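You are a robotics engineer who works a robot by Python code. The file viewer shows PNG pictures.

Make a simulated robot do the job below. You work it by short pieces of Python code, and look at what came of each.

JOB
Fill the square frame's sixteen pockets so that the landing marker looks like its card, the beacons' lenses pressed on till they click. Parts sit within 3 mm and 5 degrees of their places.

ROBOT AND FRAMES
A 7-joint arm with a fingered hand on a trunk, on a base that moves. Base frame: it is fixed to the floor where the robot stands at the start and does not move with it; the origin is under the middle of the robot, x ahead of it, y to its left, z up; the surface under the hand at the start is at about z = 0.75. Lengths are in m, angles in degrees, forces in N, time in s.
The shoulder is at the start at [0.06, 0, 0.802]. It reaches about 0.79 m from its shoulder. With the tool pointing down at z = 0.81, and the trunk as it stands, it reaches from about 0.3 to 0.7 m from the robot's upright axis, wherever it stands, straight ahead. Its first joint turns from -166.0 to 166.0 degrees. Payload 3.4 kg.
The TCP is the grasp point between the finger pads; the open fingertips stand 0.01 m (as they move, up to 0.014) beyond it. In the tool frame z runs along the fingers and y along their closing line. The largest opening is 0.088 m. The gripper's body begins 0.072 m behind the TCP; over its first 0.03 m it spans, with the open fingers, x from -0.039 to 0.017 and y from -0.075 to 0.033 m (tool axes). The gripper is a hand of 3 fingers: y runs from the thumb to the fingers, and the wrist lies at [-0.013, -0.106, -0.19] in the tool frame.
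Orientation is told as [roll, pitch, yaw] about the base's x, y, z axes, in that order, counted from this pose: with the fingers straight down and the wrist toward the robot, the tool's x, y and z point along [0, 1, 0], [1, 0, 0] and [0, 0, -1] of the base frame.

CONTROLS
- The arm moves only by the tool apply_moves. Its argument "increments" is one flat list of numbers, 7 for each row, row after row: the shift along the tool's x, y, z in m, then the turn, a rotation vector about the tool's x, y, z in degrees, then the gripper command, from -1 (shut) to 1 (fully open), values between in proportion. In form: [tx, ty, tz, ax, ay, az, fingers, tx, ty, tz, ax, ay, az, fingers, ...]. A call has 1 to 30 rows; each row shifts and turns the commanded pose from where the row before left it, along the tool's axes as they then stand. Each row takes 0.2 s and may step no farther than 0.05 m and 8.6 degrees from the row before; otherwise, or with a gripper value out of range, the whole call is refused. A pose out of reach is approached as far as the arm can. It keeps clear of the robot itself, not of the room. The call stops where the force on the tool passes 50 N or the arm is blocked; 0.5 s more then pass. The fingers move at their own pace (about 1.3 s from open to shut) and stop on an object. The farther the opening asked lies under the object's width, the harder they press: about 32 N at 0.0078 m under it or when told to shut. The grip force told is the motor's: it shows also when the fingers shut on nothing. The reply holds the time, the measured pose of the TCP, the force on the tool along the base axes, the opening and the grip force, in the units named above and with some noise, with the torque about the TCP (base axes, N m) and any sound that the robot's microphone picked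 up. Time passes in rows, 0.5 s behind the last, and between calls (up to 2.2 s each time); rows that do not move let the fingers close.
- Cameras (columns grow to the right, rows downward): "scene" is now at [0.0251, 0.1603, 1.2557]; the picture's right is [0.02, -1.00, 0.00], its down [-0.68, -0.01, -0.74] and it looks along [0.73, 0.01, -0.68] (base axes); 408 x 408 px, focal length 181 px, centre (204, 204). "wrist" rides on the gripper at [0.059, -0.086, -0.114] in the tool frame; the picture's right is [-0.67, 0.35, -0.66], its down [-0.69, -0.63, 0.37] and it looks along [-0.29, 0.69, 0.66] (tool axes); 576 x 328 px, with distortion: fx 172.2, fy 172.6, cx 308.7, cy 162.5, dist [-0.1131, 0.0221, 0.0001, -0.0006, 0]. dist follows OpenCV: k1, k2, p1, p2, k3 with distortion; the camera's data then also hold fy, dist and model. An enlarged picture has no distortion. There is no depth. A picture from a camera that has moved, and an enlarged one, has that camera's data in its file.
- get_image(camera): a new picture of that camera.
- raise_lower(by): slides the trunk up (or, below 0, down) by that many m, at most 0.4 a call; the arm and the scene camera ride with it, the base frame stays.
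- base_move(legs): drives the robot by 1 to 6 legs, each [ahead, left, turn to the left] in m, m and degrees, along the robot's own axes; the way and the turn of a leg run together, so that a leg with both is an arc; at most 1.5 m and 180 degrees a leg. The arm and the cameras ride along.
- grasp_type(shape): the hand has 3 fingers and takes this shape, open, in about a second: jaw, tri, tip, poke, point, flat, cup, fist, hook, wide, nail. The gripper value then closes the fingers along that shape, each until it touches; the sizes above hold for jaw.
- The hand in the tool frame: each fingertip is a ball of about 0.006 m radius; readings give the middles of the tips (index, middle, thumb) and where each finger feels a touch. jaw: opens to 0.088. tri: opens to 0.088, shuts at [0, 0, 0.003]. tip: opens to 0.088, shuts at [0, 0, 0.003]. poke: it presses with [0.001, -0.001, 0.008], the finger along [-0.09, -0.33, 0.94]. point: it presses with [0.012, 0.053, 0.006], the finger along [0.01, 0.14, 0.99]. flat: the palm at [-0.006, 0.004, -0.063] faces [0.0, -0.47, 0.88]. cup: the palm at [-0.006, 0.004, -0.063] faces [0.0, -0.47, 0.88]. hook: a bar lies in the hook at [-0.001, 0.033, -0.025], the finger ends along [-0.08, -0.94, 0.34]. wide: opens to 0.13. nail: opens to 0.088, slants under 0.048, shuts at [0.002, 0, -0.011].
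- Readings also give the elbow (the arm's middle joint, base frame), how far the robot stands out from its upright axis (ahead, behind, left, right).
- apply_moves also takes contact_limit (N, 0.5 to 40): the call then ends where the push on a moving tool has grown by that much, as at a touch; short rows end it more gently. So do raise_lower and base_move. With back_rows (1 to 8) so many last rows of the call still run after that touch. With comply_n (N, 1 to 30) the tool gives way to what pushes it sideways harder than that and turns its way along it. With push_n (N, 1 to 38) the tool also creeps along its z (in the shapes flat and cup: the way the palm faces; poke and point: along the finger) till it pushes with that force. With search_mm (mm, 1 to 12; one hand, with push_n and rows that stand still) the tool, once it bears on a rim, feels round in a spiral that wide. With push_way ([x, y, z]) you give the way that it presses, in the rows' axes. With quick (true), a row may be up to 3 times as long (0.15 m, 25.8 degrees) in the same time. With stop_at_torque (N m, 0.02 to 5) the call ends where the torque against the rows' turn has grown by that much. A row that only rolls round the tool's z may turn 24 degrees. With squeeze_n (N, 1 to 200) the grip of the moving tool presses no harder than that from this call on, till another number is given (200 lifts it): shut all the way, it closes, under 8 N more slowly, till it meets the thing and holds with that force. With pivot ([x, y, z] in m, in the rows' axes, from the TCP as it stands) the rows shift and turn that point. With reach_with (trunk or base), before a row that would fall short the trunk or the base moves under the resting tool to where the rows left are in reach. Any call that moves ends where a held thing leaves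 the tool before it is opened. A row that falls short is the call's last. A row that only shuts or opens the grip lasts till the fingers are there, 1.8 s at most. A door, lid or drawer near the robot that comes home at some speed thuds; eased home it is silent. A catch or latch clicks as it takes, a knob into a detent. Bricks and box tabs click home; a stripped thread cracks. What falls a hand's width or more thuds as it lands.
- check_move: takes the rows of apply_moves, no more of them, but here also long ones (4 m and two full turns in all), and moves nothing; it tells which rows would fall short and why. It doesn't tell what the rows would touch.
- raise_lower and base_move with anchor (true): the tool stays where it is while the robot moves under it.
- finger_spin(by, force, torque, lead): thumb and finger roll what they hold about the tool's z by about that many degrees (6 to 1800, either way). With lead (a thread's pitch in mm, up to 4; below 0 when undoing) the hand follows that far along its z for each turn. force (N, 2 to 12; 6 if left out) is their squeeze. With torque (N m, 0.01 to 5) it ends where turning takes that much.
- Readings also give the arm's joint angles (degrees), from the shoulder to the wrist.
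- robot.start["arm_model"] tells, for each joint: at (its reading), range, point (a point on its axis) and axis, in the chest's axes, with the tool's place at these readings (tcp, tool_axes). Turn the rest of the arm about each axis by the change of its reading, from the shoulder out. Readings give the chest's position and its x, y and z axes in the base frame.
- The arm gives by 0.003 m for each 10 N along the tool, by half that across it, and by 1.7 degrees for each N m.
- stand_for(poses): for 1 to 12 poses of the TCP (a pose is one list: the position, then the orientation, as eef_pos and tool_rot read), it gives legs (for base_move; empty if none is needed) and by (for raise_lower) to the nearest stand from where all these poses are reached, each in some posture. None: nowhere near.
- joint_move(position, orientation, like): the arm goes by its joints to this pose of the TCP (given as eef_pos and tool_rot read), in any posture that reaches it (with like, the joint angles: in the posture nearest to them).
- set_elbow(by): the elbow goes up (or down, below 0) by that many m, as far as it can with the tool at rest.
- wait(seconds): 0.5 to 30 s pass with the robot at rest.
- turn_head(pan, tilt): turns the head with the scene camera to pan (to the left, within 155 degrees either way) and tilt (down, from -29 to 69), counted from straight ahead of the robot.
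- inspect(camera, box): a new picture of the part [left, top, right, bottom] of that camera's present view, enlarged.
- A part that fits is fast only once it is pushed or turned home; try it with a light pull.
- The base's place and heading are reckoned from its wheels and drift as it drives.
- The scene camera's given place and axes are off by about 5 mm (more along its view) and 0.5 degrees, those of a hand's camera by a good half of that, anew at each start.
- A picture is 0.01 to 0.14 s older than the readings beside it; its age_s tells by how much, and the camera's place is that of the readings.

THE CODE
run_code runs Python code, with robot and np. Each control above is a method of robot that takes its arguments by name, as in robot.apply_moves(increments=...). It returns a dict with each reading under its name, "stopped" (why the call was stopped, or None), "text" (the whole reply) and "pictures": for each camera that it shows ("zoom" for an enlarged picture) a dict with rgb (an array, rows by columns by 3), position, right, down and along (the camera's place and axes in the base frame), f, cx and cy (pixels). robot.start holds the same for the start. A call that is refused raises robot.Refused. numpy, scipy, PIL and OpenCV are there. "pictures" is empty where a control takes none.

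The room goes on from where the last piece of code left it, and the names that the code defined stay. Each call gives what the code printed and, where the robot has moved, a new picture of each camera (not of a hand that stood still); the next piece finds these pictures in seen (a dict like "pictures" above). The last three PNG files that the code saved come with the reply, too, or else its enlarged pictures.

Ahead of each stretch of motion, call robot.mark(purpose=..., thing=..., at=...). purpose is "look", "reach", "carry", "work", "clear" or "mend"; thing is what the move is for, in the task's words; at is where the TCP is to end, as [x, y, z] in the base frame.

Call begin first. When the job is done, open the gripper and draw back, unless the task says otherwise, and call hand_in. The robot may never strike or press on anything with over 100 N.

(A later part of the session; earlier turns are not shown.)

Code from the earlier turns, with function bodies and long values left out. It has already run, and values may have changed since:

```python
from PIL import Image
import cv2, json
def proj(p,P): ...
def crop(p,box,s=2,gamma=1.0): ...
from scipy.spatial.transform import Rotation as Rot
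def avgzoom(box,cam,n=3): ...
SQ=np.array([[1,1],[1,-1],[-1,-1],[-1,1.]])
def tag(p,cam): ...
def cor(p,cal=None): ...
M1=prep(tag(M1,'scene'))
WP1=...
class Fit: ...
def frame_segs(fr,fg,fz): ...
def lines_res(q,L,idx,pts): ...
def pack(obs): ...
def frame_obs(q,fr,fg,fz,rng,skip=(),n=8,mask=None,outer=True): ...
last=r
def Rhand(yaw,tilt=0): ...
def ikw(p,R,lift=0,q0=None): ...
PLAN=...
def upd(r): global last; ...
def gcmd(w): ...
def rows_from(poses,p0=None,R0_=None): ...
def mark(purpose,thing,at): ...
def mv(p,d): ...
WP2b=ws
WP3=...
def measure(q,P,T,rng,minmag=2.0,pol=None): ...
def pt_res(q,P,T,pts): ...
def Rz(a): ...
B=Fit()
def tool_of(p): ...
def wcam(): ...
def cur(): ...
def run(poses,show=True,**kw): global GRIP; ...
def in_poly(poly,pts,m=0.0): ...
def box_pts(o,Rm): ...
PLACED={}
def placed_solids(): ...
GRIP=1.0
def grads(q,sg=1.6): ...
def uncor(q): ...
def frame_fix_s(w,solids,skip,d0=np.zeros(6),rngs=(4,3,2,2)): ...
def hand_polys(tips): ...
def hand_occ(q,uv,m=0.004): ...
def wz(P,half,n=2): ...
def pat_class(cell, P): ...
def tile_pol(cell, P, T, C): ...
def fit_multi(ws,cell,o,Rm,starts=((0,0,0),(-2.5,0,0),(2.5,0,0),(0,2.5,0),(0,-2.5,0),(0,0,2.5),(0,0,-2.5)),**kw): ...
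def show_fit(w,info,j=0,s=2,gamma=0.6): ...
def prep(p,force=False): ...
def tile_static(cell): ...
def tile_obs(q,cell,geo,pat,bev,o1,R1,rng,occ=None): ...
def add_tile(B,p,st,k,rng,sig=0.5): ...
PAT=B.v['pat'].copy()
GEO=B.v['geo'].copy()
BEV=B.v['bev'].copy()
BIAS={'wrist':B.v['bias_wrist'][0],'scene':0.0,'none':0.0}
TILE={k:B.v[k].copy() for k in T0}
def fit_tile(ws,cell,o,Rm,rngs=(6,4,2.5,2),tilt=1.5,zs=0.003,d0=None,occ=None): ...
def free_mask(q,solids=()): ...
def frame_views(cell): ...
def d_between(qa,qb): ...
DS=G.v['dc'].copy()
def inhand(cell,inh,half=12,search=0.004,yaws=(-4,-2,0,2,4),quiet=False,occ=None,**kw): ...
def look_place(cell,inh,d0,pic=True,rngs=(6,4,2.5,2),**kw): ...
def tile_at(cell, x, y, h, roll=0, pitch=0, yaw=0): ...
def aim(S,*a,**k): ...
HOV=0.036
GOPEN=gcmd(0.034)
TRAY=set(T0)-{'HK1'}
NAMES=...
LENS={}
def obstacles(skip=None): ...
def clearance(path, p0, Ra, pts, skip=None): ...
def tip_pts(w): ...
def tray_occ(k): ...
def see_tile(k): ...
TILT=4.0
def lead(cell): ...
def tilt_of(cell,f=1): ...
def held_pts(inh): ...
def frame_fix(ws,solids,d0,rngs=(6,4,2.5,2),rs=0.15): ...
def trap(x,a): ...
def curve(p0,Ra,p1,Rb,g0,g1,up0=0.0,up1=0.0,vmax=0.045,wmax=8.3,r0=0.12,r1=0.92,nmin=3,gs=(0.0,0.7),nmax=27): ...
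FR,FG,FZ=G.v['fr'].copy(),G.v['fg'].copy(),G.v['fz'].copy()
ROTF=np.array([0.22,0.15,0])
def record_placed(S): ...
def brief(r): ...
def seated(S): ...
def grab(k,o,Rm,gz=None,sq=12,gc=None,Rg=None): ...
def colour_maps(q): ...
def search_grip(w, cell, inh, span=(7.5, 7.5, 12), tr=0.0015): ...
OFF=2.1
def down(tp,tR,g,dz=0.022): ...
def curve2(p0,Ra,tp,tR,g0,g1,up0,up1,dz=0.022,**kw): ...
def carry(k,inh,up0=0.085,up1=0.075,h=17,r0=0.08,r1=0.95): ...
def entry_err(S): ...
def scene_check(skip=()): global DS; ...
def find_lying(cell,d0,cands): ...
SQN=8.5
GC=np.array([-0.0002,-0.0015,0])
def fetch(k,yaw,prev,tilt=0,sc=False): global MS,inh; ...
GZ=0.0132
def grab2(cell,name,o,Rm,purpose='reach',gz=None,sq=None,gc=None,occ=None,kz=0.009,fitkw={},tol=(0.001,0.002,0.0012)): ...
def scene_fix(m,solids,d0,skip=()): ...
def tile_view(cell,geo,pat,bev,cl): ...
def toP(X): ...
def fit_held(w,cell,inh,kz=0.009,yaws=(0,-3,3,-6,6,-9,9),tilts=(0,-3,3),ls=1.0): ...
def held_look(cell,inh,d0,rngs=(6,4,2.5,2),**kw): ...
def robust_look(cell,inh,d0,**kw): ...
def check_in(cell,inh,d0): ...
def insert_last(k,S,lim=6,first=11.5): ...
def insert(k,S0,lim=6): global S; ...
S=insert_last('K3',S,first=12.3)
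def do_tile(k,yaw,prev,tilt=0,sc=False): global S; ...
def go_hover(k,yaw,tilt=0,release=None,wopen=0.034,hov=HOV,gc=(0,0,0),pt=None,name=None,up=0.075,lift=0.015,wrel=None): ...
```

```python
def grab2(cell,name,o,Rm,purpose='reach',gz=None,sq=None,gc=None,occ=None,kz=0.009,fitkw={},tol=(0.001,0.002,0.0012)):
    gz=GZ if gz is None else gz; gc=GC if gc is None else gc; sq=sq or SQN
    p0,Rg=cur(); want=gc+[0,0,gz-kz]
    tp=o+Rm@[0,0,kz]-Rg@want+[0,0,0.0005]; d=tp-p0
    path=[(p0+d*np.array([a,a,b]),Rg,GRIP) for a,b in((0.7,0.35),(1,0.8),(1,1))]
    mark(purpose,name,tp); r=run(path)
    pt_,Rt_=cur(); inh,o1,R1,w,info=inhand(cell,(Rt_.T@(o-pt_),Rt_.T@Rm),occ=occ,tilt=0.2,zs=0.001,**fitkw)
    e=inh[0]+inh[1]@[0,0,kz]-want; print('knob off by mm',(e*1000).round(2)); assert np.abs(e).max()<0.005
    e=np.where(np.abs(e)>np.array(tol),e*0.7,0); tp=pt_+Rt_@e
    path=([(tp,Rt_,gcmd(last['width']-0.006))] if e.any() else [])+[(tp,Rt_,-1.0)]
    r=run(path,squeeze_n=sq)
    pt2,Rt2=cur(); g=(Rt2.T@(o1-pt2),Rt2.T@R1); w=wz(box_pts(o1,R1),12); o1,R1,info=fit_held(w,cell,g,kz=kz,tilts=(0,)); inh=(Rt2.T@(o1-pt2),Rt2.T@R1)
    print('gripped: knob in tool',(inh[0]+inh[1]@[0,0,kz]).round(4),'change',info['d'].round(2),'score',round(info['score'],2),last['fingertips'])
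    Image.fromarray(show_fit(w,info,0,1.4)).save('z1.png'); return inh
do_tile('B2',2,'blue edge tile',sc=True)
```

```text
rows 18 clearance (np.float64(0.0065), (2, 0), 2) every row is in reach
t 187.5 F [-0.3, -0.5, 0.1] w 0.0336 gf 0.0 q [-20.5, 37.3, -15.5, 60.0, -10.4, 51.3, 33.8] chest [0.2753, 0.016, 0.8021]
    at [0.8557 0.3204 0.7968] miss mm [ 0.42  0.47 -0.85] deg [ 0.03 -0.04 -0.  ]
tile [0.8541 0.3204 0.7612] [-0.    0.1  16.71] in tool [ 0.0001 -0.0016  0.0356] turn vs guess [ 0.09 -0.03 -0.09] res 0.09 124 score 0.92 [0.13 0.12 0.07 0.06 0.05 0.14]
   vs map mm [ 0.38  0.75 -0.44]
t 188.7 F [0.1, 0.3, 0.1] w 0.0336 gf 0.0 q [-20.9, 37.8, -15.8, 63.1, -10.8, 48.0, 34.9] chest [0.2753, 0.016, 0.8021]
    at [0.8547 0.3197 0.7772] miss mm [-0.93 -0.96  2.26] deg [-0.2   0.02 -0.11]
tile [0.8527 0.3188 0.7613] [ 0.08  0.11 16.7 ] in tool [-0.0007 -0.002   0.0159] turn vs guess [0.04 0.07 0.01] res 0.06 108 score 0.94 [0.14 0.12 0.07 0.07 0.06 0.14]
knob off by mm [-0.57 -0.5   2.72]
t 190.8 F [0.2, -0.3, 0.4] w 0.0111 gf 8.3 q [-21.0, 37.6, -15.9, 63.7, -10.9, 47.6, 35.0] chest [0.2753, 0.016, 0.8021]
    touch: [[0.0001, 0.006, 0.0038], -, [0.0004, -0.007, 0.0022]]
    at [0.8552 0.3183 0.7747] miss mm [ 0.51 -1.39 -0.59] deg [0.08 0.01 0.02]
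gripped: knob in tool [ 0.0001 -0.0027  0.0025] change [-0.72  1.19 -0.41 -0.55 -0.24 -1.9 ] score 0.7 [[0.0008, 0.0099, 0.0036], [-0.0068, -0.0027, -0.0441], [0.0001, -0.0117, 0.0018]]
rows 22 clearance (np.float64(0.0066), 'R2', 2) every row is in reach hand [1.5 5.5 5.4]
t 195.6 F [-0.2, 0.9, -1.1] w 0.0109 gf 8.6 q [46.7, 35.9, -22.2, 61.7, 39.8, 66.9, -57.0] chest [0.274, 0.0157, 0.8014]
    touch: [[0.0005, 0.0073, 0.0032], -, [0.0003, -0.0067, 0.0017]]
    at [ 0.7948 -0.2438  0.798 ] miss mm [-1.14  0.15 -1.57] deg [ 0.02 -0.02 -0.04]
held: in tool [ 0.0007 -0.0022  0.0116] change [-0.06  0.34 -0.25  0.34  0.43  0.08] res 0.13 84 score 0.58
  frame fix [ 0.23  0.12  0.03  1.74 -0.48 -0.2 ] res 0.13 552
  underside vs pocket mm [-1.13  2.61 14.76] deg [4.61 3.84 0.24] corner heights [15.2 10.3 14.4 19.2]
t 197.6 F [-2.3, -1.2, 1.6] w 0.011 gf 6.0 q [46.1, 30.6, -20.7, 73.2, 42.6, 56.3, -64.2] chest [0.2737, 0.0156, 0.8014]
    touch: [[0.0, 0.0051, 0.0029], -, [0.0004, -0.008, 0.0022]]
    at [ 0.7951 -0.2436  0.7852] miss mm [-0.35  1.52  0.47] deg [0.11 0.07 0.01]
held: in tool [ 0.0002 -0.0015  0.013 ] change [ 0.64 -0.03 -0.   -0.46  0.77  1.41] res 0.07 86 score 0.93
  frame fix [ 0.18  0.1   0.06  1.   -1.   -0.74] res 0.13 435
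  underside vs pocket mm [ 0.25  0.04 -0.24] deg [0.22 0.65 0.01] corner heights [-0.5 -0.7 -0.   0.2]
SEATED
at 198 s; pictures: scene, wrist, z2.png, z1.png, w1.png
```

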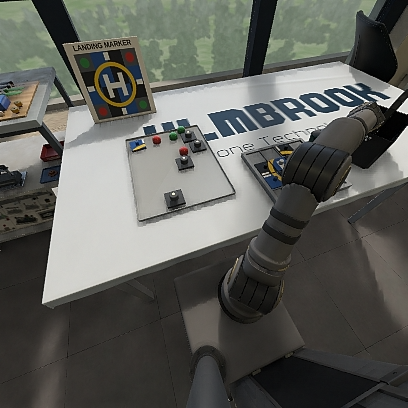

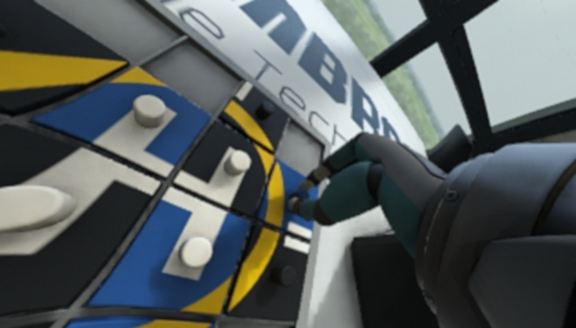

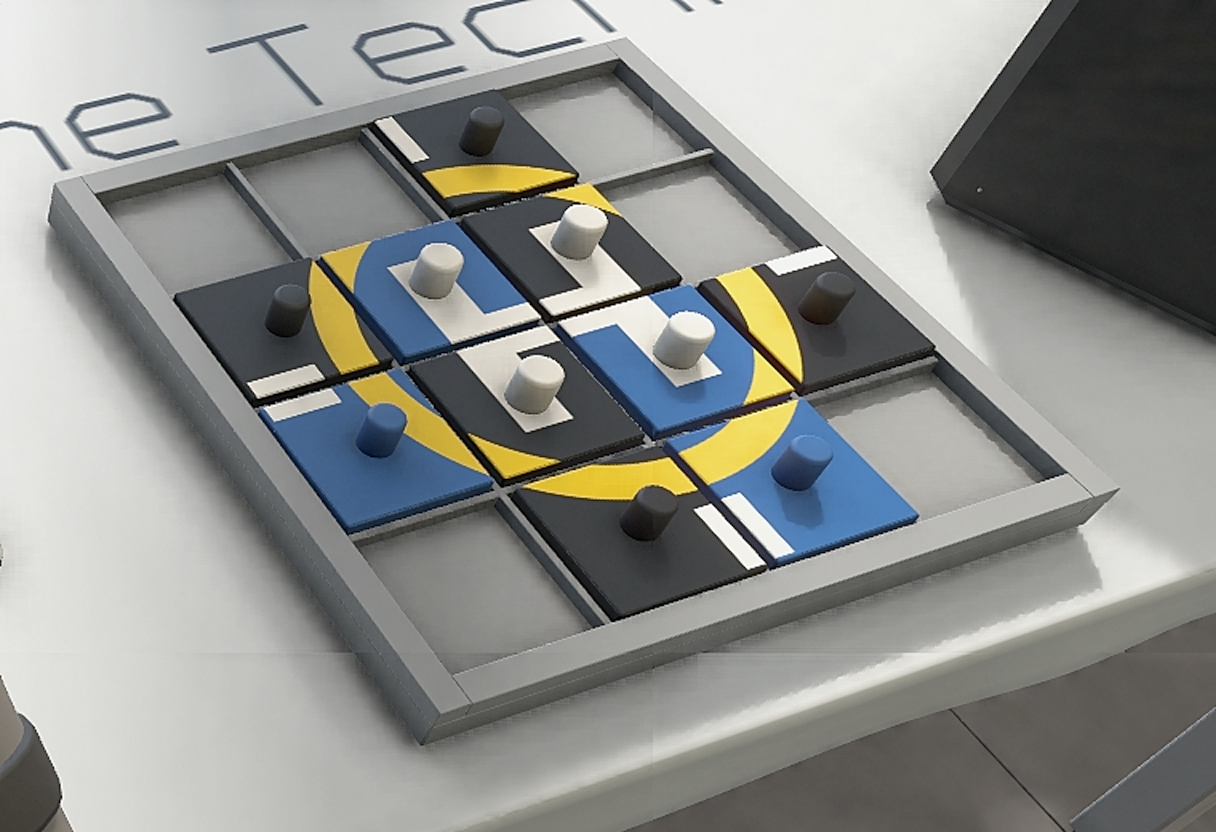

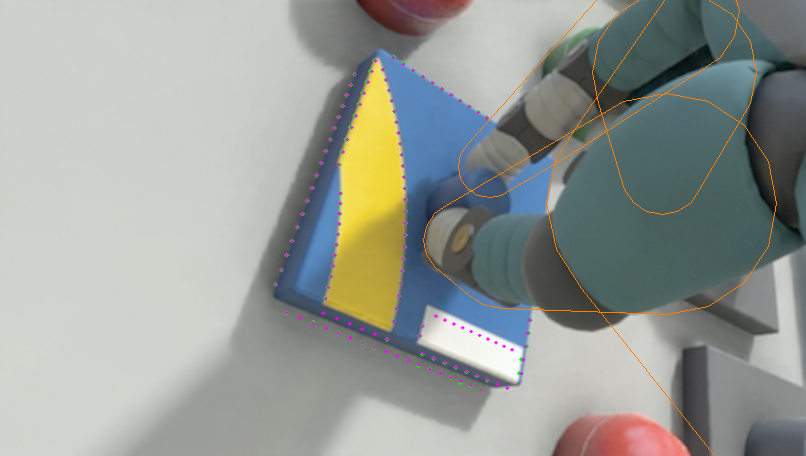

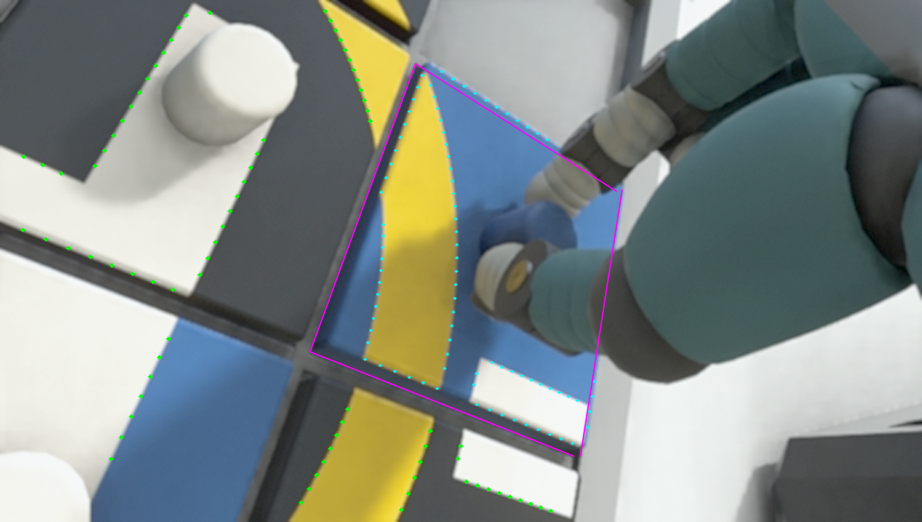

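```python
sh=np.array(last['chest position'])[:2]+0.06*np.array(last['chest axes'])[0,:2]
its={'B1':(TILE['B1'][:2],0.776,0.80),'bf1':(TILE['bf1'][:2],0.778,0.81),**{k:(v,0.768,0.80) for k,v in LENS.items()}}
for k,(xy,z0,z1_) in its.items():
    az=np.degrees(np.arctan2(*(xy-sh)[::-1])); print(k,xy.round(4),'d',np.linalg.norm(xy-sh).round(3),'az',az.round(1))
    for lift in (0,0.05,0.12):
        out=[]
        for tl in (0,4,7,10,14,18):
            a=[ikw([*xy,z],Rhand(az,tl),lift) for z in (z0,z1_)]; out.append(f"{tl}: j4 {a[0][0][3]:.0f}/{a[1][0][3]:.0f} e{a[1][1]:.0f}")
        print('   ',lift,out)
```

```text
B1 [0.8736 0.4389] d 0.676 az 36.5
    0 ['0: j4 14/14 e21', '4: j4 14/14 e9', '7: j4 32/18 e0', '10: j4 42/36 e0', '14: j4 52/48 e0', '18: j4 59/56 e0']
    0.05 ['0: j4 14/14 e10', '4: j4 33/25 e0', '7: j4 43/39 e0', '10: j4 50/47 e0', '14: j4 58/55 e0', '18: j4 64/62 e0']
    0.12 ['0: j4 26/20 e0', '4: j4 42/40 e0', '7: j4 49/48 e0', '10: j4 55/54 e0', '14: j4 61/60 e0', '18: j4 66/66 e0']
bf1 [0.9312 0.2277] d 0.631 az 17.6
    0 ['0: j4 48/39 e0', '4: j4 57/51 e0', '7: j4 62/57 e0', '10: j4 67/63 e0', '14: j4 73/69 e0', '18: j4 78/75 e0']
    0.05 ['0: j4 56/51 e0', '4: j4 63/59 e0', '7: j4 68/65 e0', '10: j4 72/69 e0', '14: j4 77/75 e0', '18: j4 82/80 e0']
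    0.12 ['0: j4 61/59 e0', '4: j4 68/66 e0', '7: j4 72/71 e0', '10: j4 76/75 e0', '14: j4 80/79 e0', '18: j4 84/84 e0']
R1 [0.9023 0.361 ] d 0.658 az 29.5
    0 ['0: j4 23/14 e6', '4: j4 41/32 e0', '7: j4 49/43 e0', '10: j4 56/50 e0', '14: j4 63/58 e0', '18: j4 69/65 e0']
    0.05 ['0: j4 39/31 e0', '4: j4 49/45 e0', '7: j4 56/52 e0', '10: j4 61/58 e0', '14: j4 67/65 e0', '18: j4 72/70 e0']
    0.12 ['0: j4 46/44 e0', '4: j4 54/53 e0', '7: j4 60/59 e0', '10: j4 64/63 e0', '14: j4 69/69 e0', '18: j4 74/74 e0']
G1 [0.9269 0.2939] d 0.65 az 23.3
    0 ['0: j4 34/14 e0', '4: j4 47/40 e0', '7: j4 54/48 e0', '10: j4 60/55 e0', '14: j4 66/62 e0', '18: j4 72/68 e0']
    0.05 ['0: j4 45/39 e0', '4: j4 54/50 e0', '7: j4 60/56 e0', '10: j4 65/62 e0', '14: j4 70/68 e0', '18: j4 75/73 e0']
    0.12 ['0: j4 51/49 e0', '4: j4 59/57 e0', '7: j4 64/63 e0', '10: j4 68/67 e0', '14: j4 73/72 e0', '18: j4 77/77 e0']
G2 [0.972  0.2636] d 0.681 az 19.4
    0 ['0: j4 14/14 e24', '4: j4 14/14 e12', '7: j4 29/14 e3', '10: j4 40/31 e0', '14: j4 50/45 e0', '18: j4 58/53 e0']
    0.05 ['0: j4 14/14 e13', '4: j4 29/14 e1', '7: j4 40/34 e0', '10: j4 48/44 e0', '14: j4 56/53 e0', '18: j4 62/60 e0']
    0.12 ['0: j4 14/14 e3', '4: j4 38/35 e0', '7: j4 46/44 e0', '10: j4 52/51 e0', '14: j4 59/58 e0', '18: j4 64/64 e0']
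R2 [0.8293 0.2408] d 0.539 az 22.2
    0 ['0: j4 88/84 e0', '4: j4 93/89 e0', '7: j4 96/92 e0', '10: j4 99/96 e0', '14: j4 103/100 e0', '18: j4 107/104 e0']
    0.05 ['0: j4 92/90 e0', '4: j4 97/94 e0', '7: j4 100/98 e0', '10: j4 103/101 e0', '14: j4 107/105 e0', '18: j4 110/108 e0']
    0.12 ['0: j4 96/95 e0', '4: j4 100/99 e0', '7: j4 103/102 e0', '10: j4 105/105 e0', '14: j4 109/108 e0', '18: j4 112/111 e0']
at 198 s; pictures: none, as the robot has not moved
```

```python
def fit_held(w,cell,inh,kz=0.009,yaws=(0,-3,3,-6,6,-9,9),tilts=(0,-3,3),ls=1.0,shifts=((0,0),(0,1.5),(0,-1.5))):
    q=cor(w); pt_,Rt_=tool_of(w); o=pt_+Rt_@inh[0]; Rm=Rt_@inh[1]; piv=o+Rm@[0,0,kz]; best=None
    def pose(d):
        Q=Rot.from_rotvec(Rt_@np.radians(d[:3])).as_matrix(); return piv+Rt_@d[3:]/1000+Q@(o-piv),Q@Rm
    for tl in tilts:
      for sx,sy in shifts:
        for yw in yaws:
            d=np.array([0,tl,yw,sx,sy,0.])
            for rng in (6,4,2.5,2):
                o1,R1=pose(d); ob=tile_obs(q,cell,GEO,PAT,BEV,o1,R1,rng)
                if ob is None or len(ob['I'])<8: break
                G=Fit(); G.var('d',d,mean=np.zeros(6),sig=[1.0,2.0,6,ls,ls,ls*0.7] if rng<5 else [0.3,1.0,6,ls,ls,0.15])
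                def fn(d,ob=ob):
                    o2,R2_=pose(d); return ob['wt']*(pt_res(q,ob['P'][ob['I']]@R2_.T+o2,ob['T'][ob['I']]@R2_.T,ob['pts'])-BIAS['wrist']*ob['br'])/max(rng/4,0.35)*(1 if rng>2 else 0.5/0.35)
                G.add(['d'],fn); G.solve(3); d=G.v['d']
            else:
                sc_=np.exp(-0.5*(G.r/1.5)**2).sum()/ob['tot']; val=sc_-0.01*((d[3:]/ls)**2).sum()-0.004*d[0]**2-0.001*d[1]**2
                if best is None or val>best[0]: best=(val,*pose(d),dict(res=np.median(np.abs(G.r))*0.35,n=len(G.r),tot=ob['tot'],score=sc_,sd=G.sd['d'],pts=[ob['pts']],P=ob['all'],d=d))
            if best is not None and best[0]>0.86: return best[1:]
    return best[1:]
assert seated(S); record_placed(S)
p0,Ra=cur(); mark('clear','blue edge tile',p0+[0,0,0.045])
run([(p0,Ra,GOPEN)],show=False)
r=upd(robot.raise_lower(by=0.045)); brief(r)
r=go_hover('B1',35,tilt=5.5,gc=GC,wopen=0.032,lift=0,up=0.045,hov=0.037)
o,Rm,info=see_tile('B1')
```

```text
t 200.2 F [0.0, -0.2, 0.3] w 0.0335 gf 0.1 q [45.9, 30.7, -21.0, 73.0, 42.7, 56.5, -64.1] chest [0.2745, 0.0163, 0.8447]
rows 23 clearance (np.float64(0.0303), 'R1', 17) every row is in reach
t 205.4 F [0.2, -0.5, 0.6] w 0.0324 gf 0.0 q [-17.6, 57.7, -8.0, 34.2, 7.8, 45.9, -1.5] chest [0.2739, 0.0181, 0.8447]
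    at [0.8719 0.4415 0.7988] miss mm [-2.77  1.51 -0.07] deg [ 0.08  0.1  -0.01]
tile [0.8751 0.4391 0.7601] [-0.45 -0.38 23.42] in tool [-0.0039 -0.0024  0.0386] turn vs guess [-0.28 -0.53  0.16] res 0.21 88 score 0.79 [0.14 0.13 0.09 0.12 0.04 0.17]
   vs map mm [ 1.53  0.13 -1.55]
at 205 s; pictures: scene, wrist, z1.png
```

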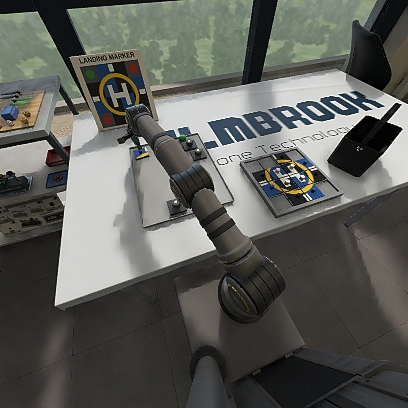

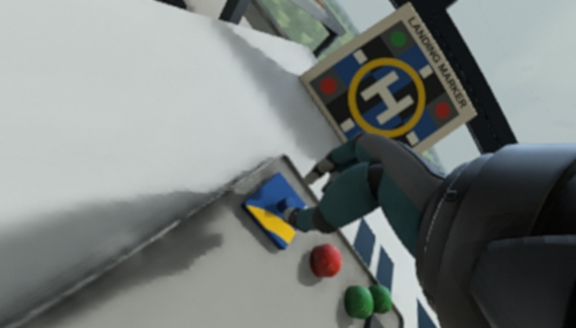

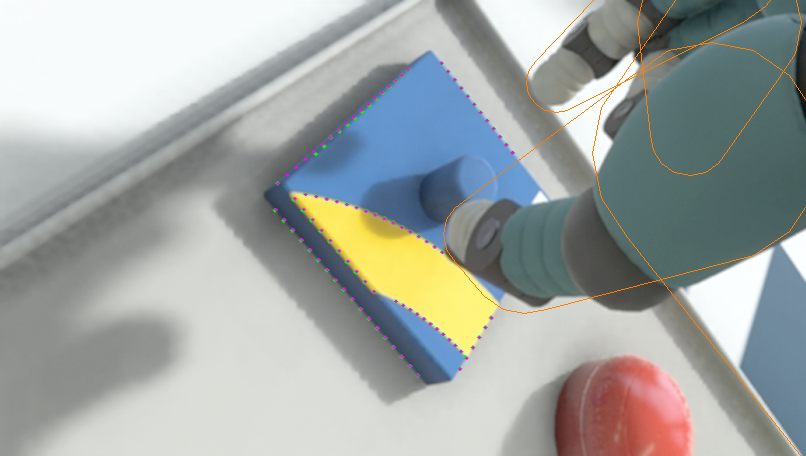

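```python
k='B1'
inh=grab2(PLAN[k][0],NAMES[k],o,Rm,gz=0.0142,occ=tray_occ(k),fitkw=dict(search=0.003)); kn=inh[0]+inh[1]@[0,0,0.009]
assert abs(kn[0])<0.002 and last['gripper_force']>3
r=carry(k,inh,up0=0.09); assert not r['stopped']
S=held_look(PLAN[k][0],inh,np.r_[ROTF,0,0,0],rngs=(9,6,4,2.5,2))
```

```text
t 206.3 F [0.3, 0.1, 0.2] w 0.0324 gf 0.0 q [-17.2, 58.4, -7.6, 37.5, 8.0, 42.1, -2.3] chest [0.2739, 0.0181, 0.8447]
    at [0.8759 0.4395 0.7755] miss mm [ 0.18 -0.35  0.6 ] deg [-0.16 -0.05  0.01]
tile [0.8752 0.4388 0.7603] [-0.94 -0.57 23.34] in tool [-0.0001 -0.0025  0.0151] turn vs guess [-0.09 -0.52  0.03] res 0.2 76 score 0.83 [0.13 0.13 0.09 0.12 0.04 0.15]
knob off by mm [ 0.22 -0.19  0.9 ]
t 208.2 F [-0.2, 0.5, 0.0] w 0.0105 gf 8.9 q [-17.3, 58.4, -7.6, 37.5, 8.0, 42.0, -2.3] chest [0.2739, 0.0181, 0.8447]
    mean force: [0.01, -0.05, 0.06]
    touch: [[0.001, 0.0057, 0.0027], -, [0.0009, -0.0075, 0.0016]]
    at [0.876  0.4395 0.7753] miss mm [ 0.02  0.05 -0.28] deg [-0.01 -0.01 -0.02]
gripped: knob in tool [0.0002 0.0001 0.0057] change [-0.5  -1.77 -1.61  0.2   1.83 -0.07] score 0.84 [[0.0009, 0.0098, 0.0028], [-0.0075, -0.0028, -0.045], [0.0004, -0.0123, 0.0026]]
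rows 22 clearance (np.float64(0.0129), 'R1', 2) every row is in reach hand [ 7.5 -1.2 30.2]
t 213.2 F [-0.4, -0.5, -0.6] w 0.0104 gf 8.5 q [46.0, 29.6, -6.2, 79.4, 44.6, 63.9, -75.8] chest [0.2747, 0.0176, 0.8461]
    touch: [[0.0009, 0.0062, 0.0029], -, [0.0008, -0.0072, 0.0021]]
    at [ 0.809  -0.1044  0.802 ] miss mm [ 0.8  -2.37 -1.  ] deg [-0.03  0.05 -0.02]
held: in tool [ 0.0007 -0.0013  0.0134] change [ 0.22  2.29 -0.63  0.59 -0.67 -1.29] res 0.1 85 score 0.9
  frame fix [0.08 0.19 0.06 1.39 0.14 0.46] res 0.1 533
  underside vs pocket mm [-2.16  0.72 17.57] deg [6.37 4.7  0.92] corner heights [18.4 11.8 16.7 23.4]
at 213 s; pictures: scene, wrist, z1.png, w1.png
```

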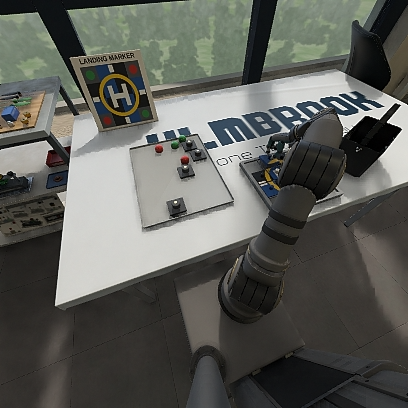

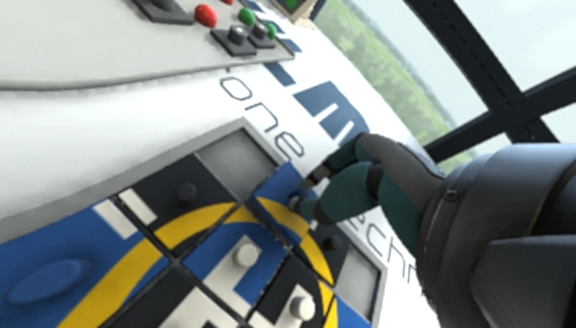

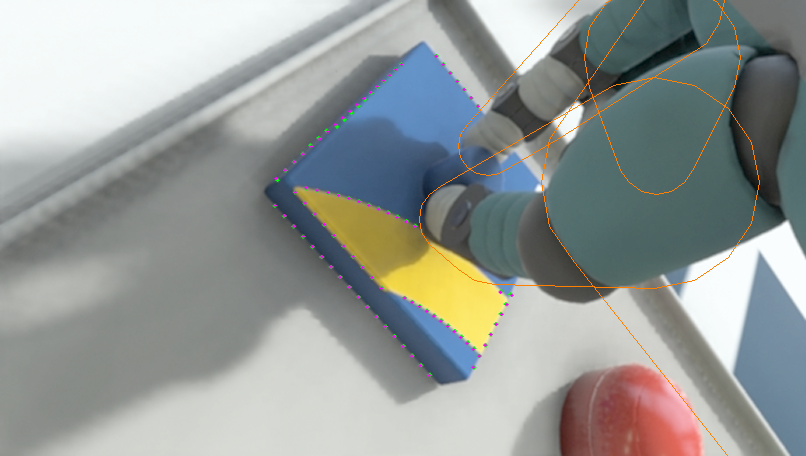

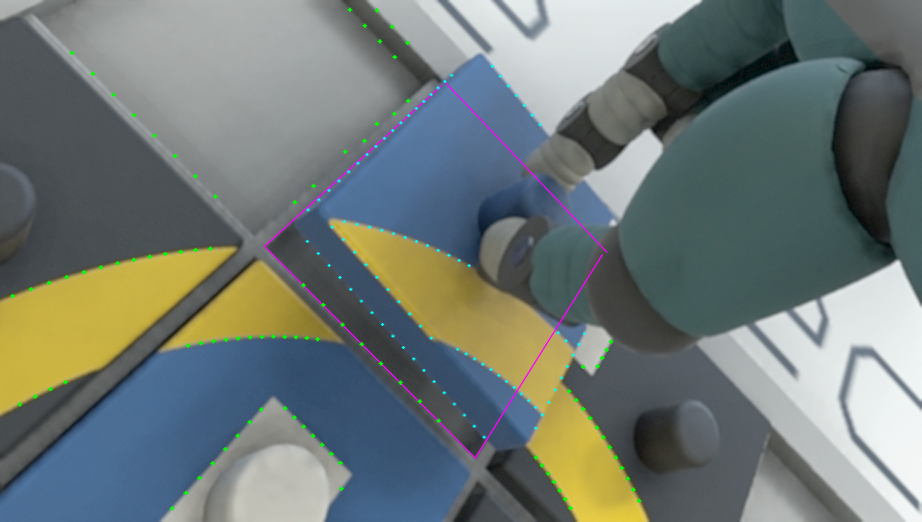

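```python
S=insert('B1',S); print(seated(S))
```

```text
t 215.2 F [0.6, -1.1, 1.6] w 0.0105 gf 8.4 q [46.6, 24.8, -4.4, 90.2, 49.2, 52.7, -85.8] chest [0.2746, 0.0175, 0.8461]
    touch: [[0.0009, 0.0059, 0.003], -, [0.0016, -0.0082, 0.0021]]
    at [ 0.8103 -0.1026  0.789 ] miss mm [1.01 0.26 3.12] deg [ 0.13 -0.02 -0.06]
held: in tool [ 0.0012 -0.0017  0.0132] change [-0.35  3.48  0.64  0.01 -0.49 -0.26] res 0.11 51 score 0.97
  frame fix [ 0.13  0.3   0.02  0.76  0.24 -1.31] res 0.12 438
  underside vs pocket mm [0.29 0.92 2.51] deg [ 3.74  0.27 -0.45] corner heights [4.3 0.4 0.7 4.6]
False
at 215 s; pictures: scene, wrist, w1.png
```

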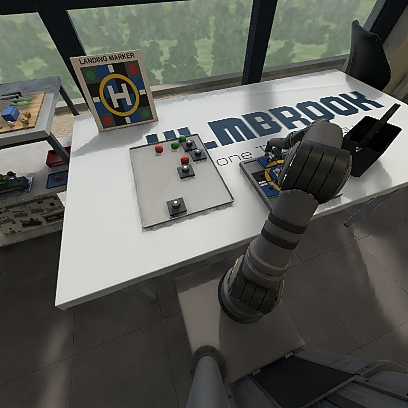

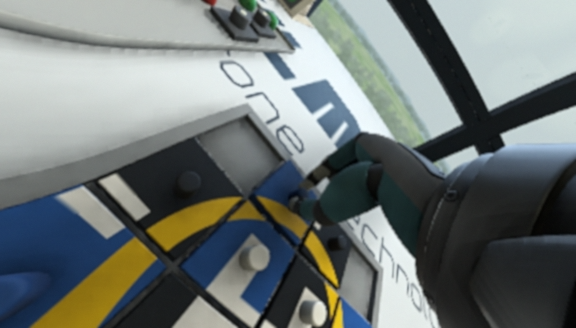

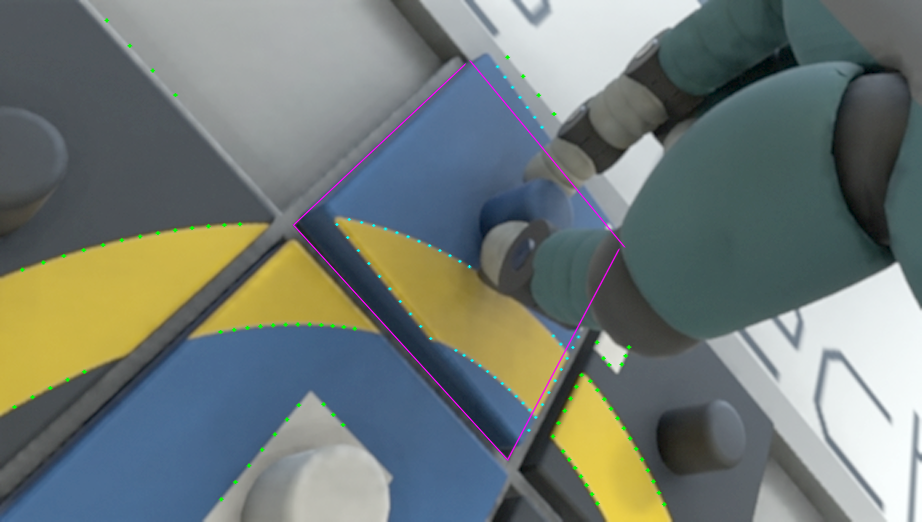

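```python
wps=[(0.2,0.7,4.5,4.2,0.2,-0.2),(0.1,-0.5,4.6,4.2,0.2,0),(0.1,-1.2,4.4,4.2,0.2,0),(0.1,-1.1,2.7,2.1,0.1,0),(0.1,-0.7,0.9,0,0,0)]
path=[(*aim(S,*a),-1.0) for a in wps]
mark('mend','blue edge tile',path[-1][0]); r=run(path,contact_limit=6)
S=check_in((0,1),S['inh'],S['d']); print(seated(S))
```

```text
t 216.8 F [-0.7, -0.4, 0.3] w 0.0105 gf 8.8 q [45.9, 23.1, -4.0, 92.9, 49.0, 49.0, -88.4] chest [0.2746, 0.0176, 0.8461]
    touch: [[0.001, 0.0062, 0.0027], -, [0.0003, -0.0081, 0.0022]]
    at [ 0.8099 -0.1015  0.7859] miss mm [-0.12  1.31 -1.64] deg [0.21 0.12 0.12]
held: in tool [ 0.0013 -0.0021  0.0129] change [ 0.69 -1.88  0.08  0.34 -0.29 -0.22] res 0.09 51 score 0.97
  frame fix [ 0.21  0.14  0.07  1.18 -0.86 -0.55] res 0.13 444
  underside vs pocket mm [ 0.45 -0.77  0.52] deg [-1.71  0.19 -0.08] corner heights [-0.5  1.3  1.5 -0.3]
True
at 217 s; pictures: scene, wrist, w1.png
```

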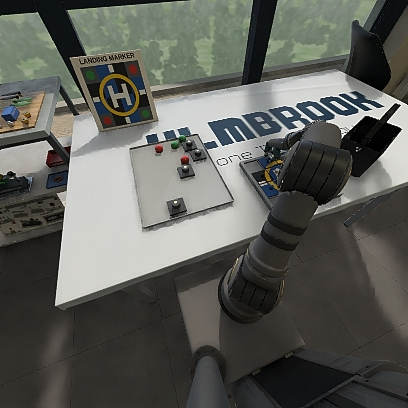

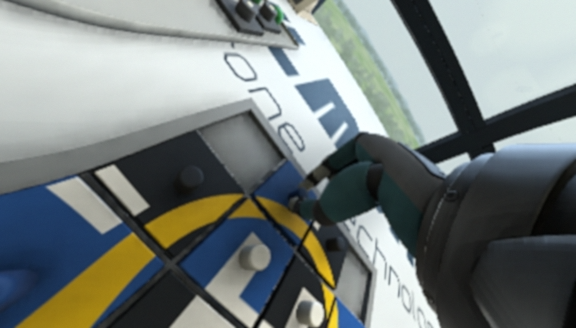

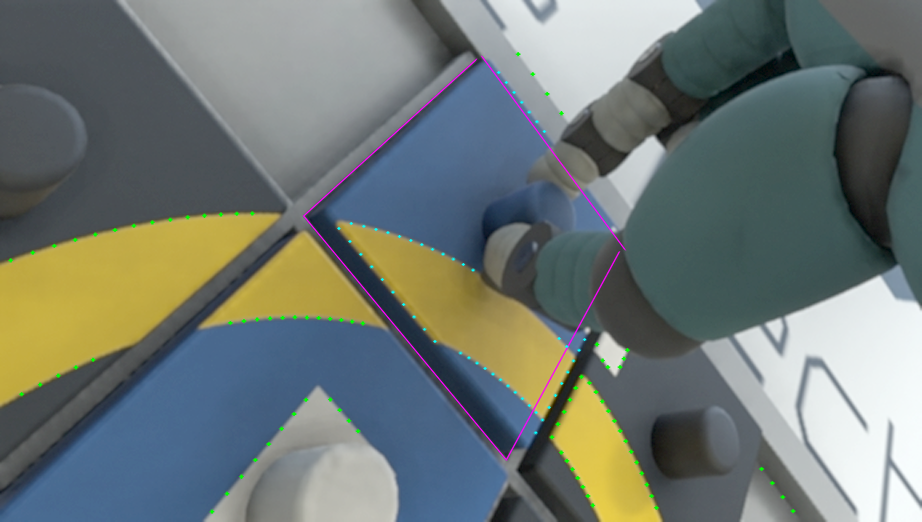

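```python
def circ_pts(r_,z,n=24):
    t=np.linspace(0,2*np.pi,n,endpoint=False); return np.c_[r_*np.cos(t),r_*np.sin(t),np.full(n,z)],np.c_[-np.sin(t),np.cos(t),0*t]
def sil_lines(r_,zs,cl):
    a=np.arctan2(cl[1],cl[0]); b=np.arccos(r_/np.hypot(cl[0],cl[1])); P=[(r_*np.cos(a+s*b),r_*np.sin(a+s*b),z) for s in(1,-1) for z in zs]
    return np.array(P),np.tile([0,0,1.],(len(P),1))
G=Fit(); G.var('g',[0.005,0.0212,0.015],sig=0.002); views=[(mv(cor(w),B.v['s1']),k) for w in WP1[:6] for k in('bn','bm','bf1','bf2')]+[(mv(cor(WP2b[3]),B.v['s2']),'bn'),(mv(cor(WP3[3]),B.v['s3']),'bn')]+[(cor(M1),k) for k in('bn','bm','bf1','bf2')]
for rng in (4,2.5,2):
    G.fac=[]
    for q,k in views:
        o=np.r_[TILE[k][:2],GEO[0]]
        def mdl(g,q=q,o=o):
            P,T=circ_pts(g[0],g[1]); P2,T2=sil_lines(g[2],np.linspace(0.003,0.017,6),q['position']-o); return np.vstack([P,P2])+o,np.vstack([T,T2])
        pts=measure(q,*mdl(G.v['g']),rng); I=~np.isnan(pts[:,0])
        if I.sum()>5: G.add(['g'],lambda g,q=q,mdl=mdl,I=I,pts=pts:pt_res(q,mdl(g)[0][I],mdl(g)[1][I],pts[I])/0.5)
    G.solve(4); print(G.v['g'].round(5),np.median(np.abs(G.r))*0.5,len(G.r))
PEG=G.v['g'].copy()
def is_beacon(cell): return cell[0] in(0,3) and cell[1] in(0,3)
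_tv3=tile_view
def tile_view(cell,geo,pat,bev,cl):
    P,T,C,Nn,ok,pol,wt=_tv3(cell,geo,pat,bev,cl)
    if not is_beacon(cell): return P,T,C,Nn,ok,pol,wt
    for i in range(4):     # plain creases count too on the beacons
        n=np.r_[(SQ[i]+SQ[(i+1)%4])/2,0]; v=cl-n*geo[1]
        if n@v/np.linalg.norm(v)>0.2:
            top=C==i; P[top]+=-0.3*bev[0]*n-[0,0,0.3*bev[0]]; ok=ok|top; wt[top]=0.35
    Pd,Td=circ_pts(PEG[0],PEG[1]); Ps,Ts=sil_lines(PEG[2],np.linspace(0.003,0.017,6),cl); n=len(Pd)+len(Ps)
    Nd=np.vstack([-Pd*[1,1,0]/PEG[0],Ps*[1,1,0]/PEG[2]])
    return np.vstack([P,Pd,Ps]),np.vstack([T,Td,Ts]),np.r_[C,np.full(n,9)],np.vstack([Nn,Nd]),np.r_[ok,np.ones(n,bool)],np.r_[pol,np.ones(len(Pd)),np.zeros(len(Ps))],np.r_[wt,np.ones(len(Pd)),np.full(len(Ps),0.6)]
o,Rm,info=fit_tile([WP2b[3]],(0,3),np.r_[TILE['bn'][:2],GEO[0]],Rz(TILE['bn'][2]),tilt=0.5); print(((o-np.r_[TILE['bn'][:2],GEO[0]])*1000).round(2),info['score'],info['res'])
Image.fromarray(show_fit(WP2b[3],info,0,2)).save('z1.png')
_ff=frame_fix
def frame_fix(ws,solids,d0,rngs=(6,4,2.5,2),rs=0.25):
    L=frame_segs(FR,FG,FZ)[0]; sol=list(solids)+placed_solids(); G=Fit(); cells=[c for c in PLACED if not is_beacon(c)]
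    G.var('d',d0,mean=np.zeros(6),sig=[rs,rs,rs,2,2,2])
    for cell in cells: G.var(cell,np.zeros(3),sig=[0.35,0.35,0.4])
    def ppose(cell,t): o_,R_=PLACED[cell]; return o_+[t[0]/1000,t[1]/1000,0],Rz(t[2])@R_
    for rng in rngs:
        G.fac=[]; dbg=[]; d=G.v['d']; G.prior['d']=(np.r_[ROTF,0,0,0],np.array([rs,rs,rs,2,2,2]) if rng<5 else np.array([.05,.05,.05,2,2,1])); sg=max(0.6,rng/4)
        for ww in ws:
            q=cor(ww); qm=mv(q,d); obs=frame_obs(qm,FR,FG,FZ,rng,mask=free_mask(qm,sol)); pl=[np.zeros((0,2))]
            if obs:
                i1,p1=pack(obs); pl.append(p1); G.add(['d'],lambda d,q=q,i1=i1,p1=p1:lines_res(mv(q,d),L,i1,p1)/sg)
            fm=free_mask(qm,list(solids)+placed_solids()[1::2])
            for cell in cells:
                ob=tile_obs(qm,cell,GEO,PAT,BEV,*ppose(cell,G.v[cell]),rng,occ=fm)
                if ob is None: continue
                C=tile_static(cell)[0][ob['I']]; keep=(C==8)|((C<4)&(ob['wt']<0.7))
                if keep.sum()<4: continue
                P,T,pts,br=ob['P'][ob['I'][keep]],ob['T'][ob['I'][keep]],ob['pts'][keep],ob['br'][keep]; pl.append(pts)
                def fn(d,t,q=q,cell=cell,P=P,T=T,pts=pts,br=br):
                    o_,R_=ppose(cell,t); return (pt_res(mv(q,d),P@R_.T+o_,T@R_.T,pts)-BIAS['wrist']*br)/sg
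                G.add(['d',cell],fn)
            dbg.append(np.vstack(pl))
        G.solve(3)
    return G.v['d'],dict(res=np.median(np.abs(G.r))*sg,n=len(G.r),sd=G.sd['d'],pts=dbg,tiles={c:G.v[c] for c in cells})
```

```text
[0.00489 0.02055 0.01493] 0.23001349165481838 516
[0.00489 0.02055 0.01494] 0.22648552958325407 518
[0.00489 0.02055 0.01495] 0.22356237186226127 516
[ 0.14 -0.09 -0.13] 0.9320789938347052 0.09283533917544491
at 217 s; pictures: z1.png
```

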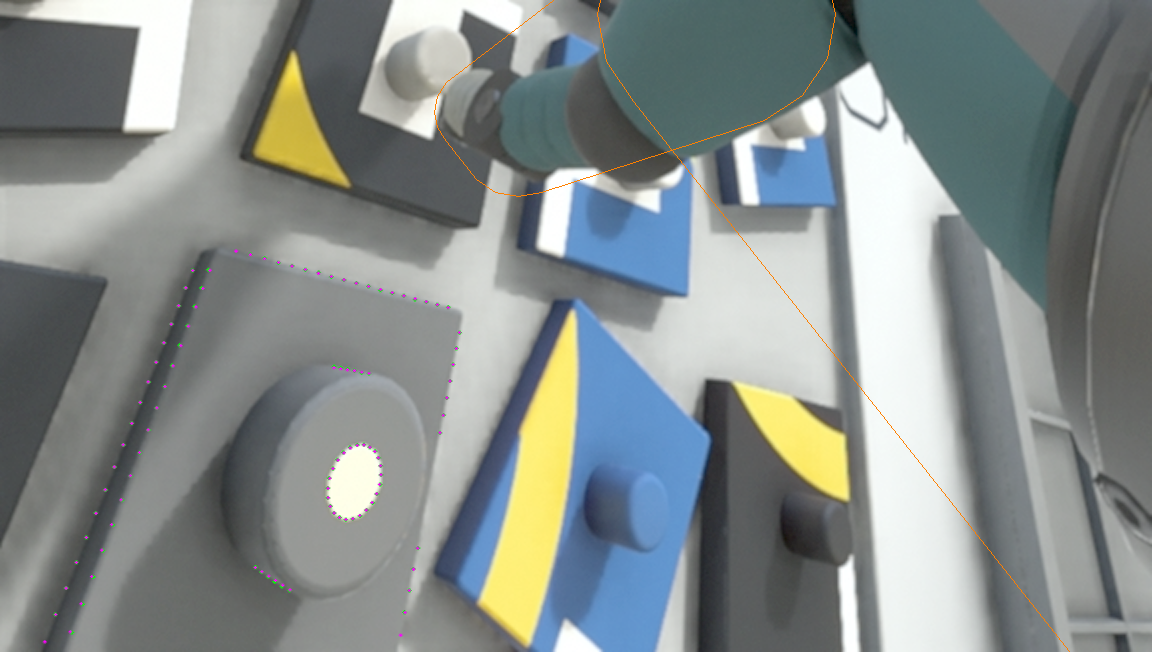

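```python
sc=tag(robot.get_image(camera='scene')['pictures']['scene'],'scene')
Image.fromarray(cv2.resize(sc['rgb'],None,fx=2.5,fy=2.5,interpolation=cv2.INTER_CUBIC)).save('a.png')
for k,xy in LENS.items(): print(k,proj(cor(sc),np.r_[xy,0.765]).round(1))
for k in TRAY: print(k,proj(cor(sc),np.r_[TILE[k][:2],0.765]).round(1))
print(DS,HOV,GOPEN,TILT)
```

```text
R1 [159.2 148.6]
G1 [174.7 145.1]
G2 [182.2 139. ]
R2 [184.8 159.7]
bf1 [189.3 144.5]
bn [176.2 205.2]
bm [185.6 170.1]
bf2 [198.  153.8]
[ 0.05716422  0.01508228 -0.00307995 -0.55930165  1.15511592  0.29046752] 0.036 -0.22727272727272718 4.0
at 217 s; pictures: a.png
```

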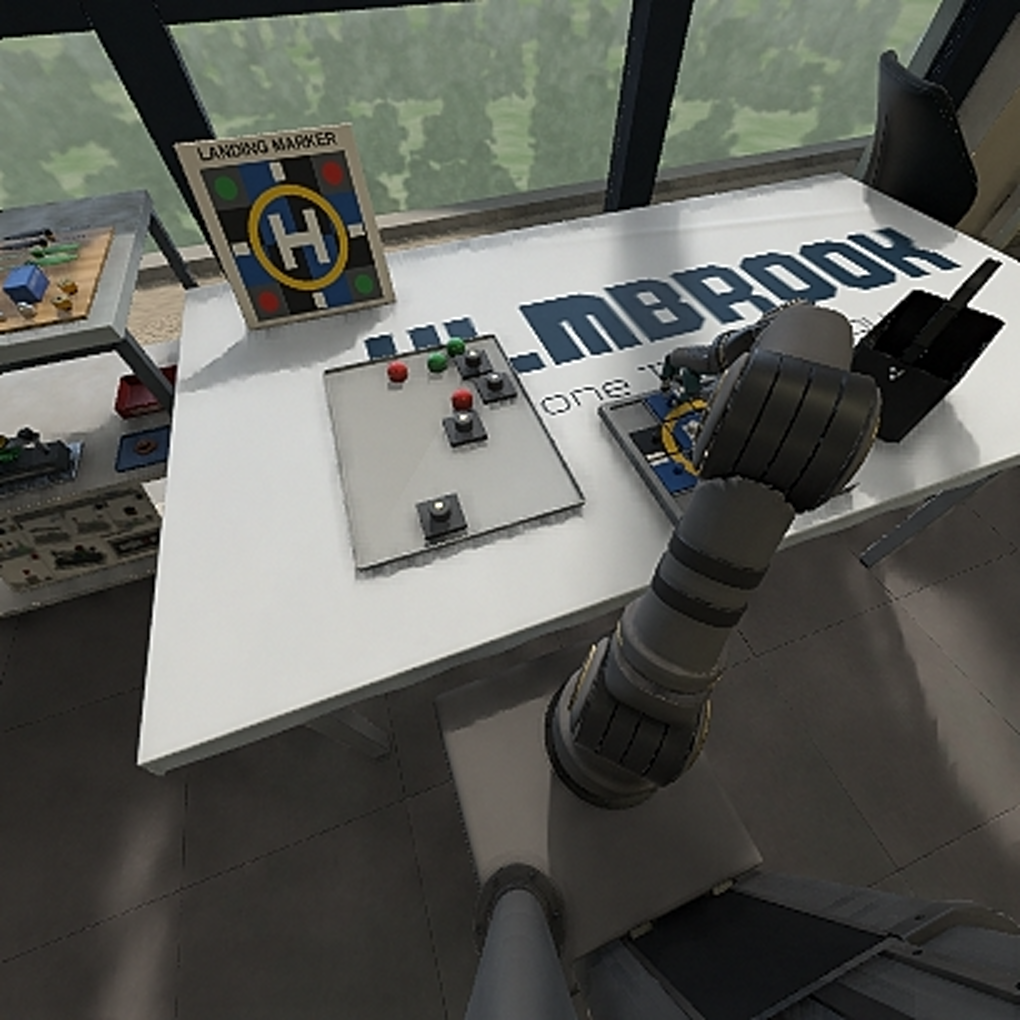

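```python
ML=prep(tag(avgzoom([146,124,214,192],'scene',6),'scene'))
Image.fromarray(crop(ML,[0,0,408,408],3,0.8)).save('a.png')
MC=prep(tag(avgzoom([66,45,166,145],'scene',4),'scene'))
Image.fromarray(crop(MC,[0,0,408,408],2.4,0.8)).save('b.png')
Image.fromarray(crop(WP1,[0,0,WP1['rgb'].shape[1],WP1['rgb'].shape[0]],1.5,0.8)).save('c.png') if isinstance(WP1,dict) else print(type(WP1),len(WP1))
```

```text
<class 'list'> 7
at 217 s; pictures: a.png, b.png
```

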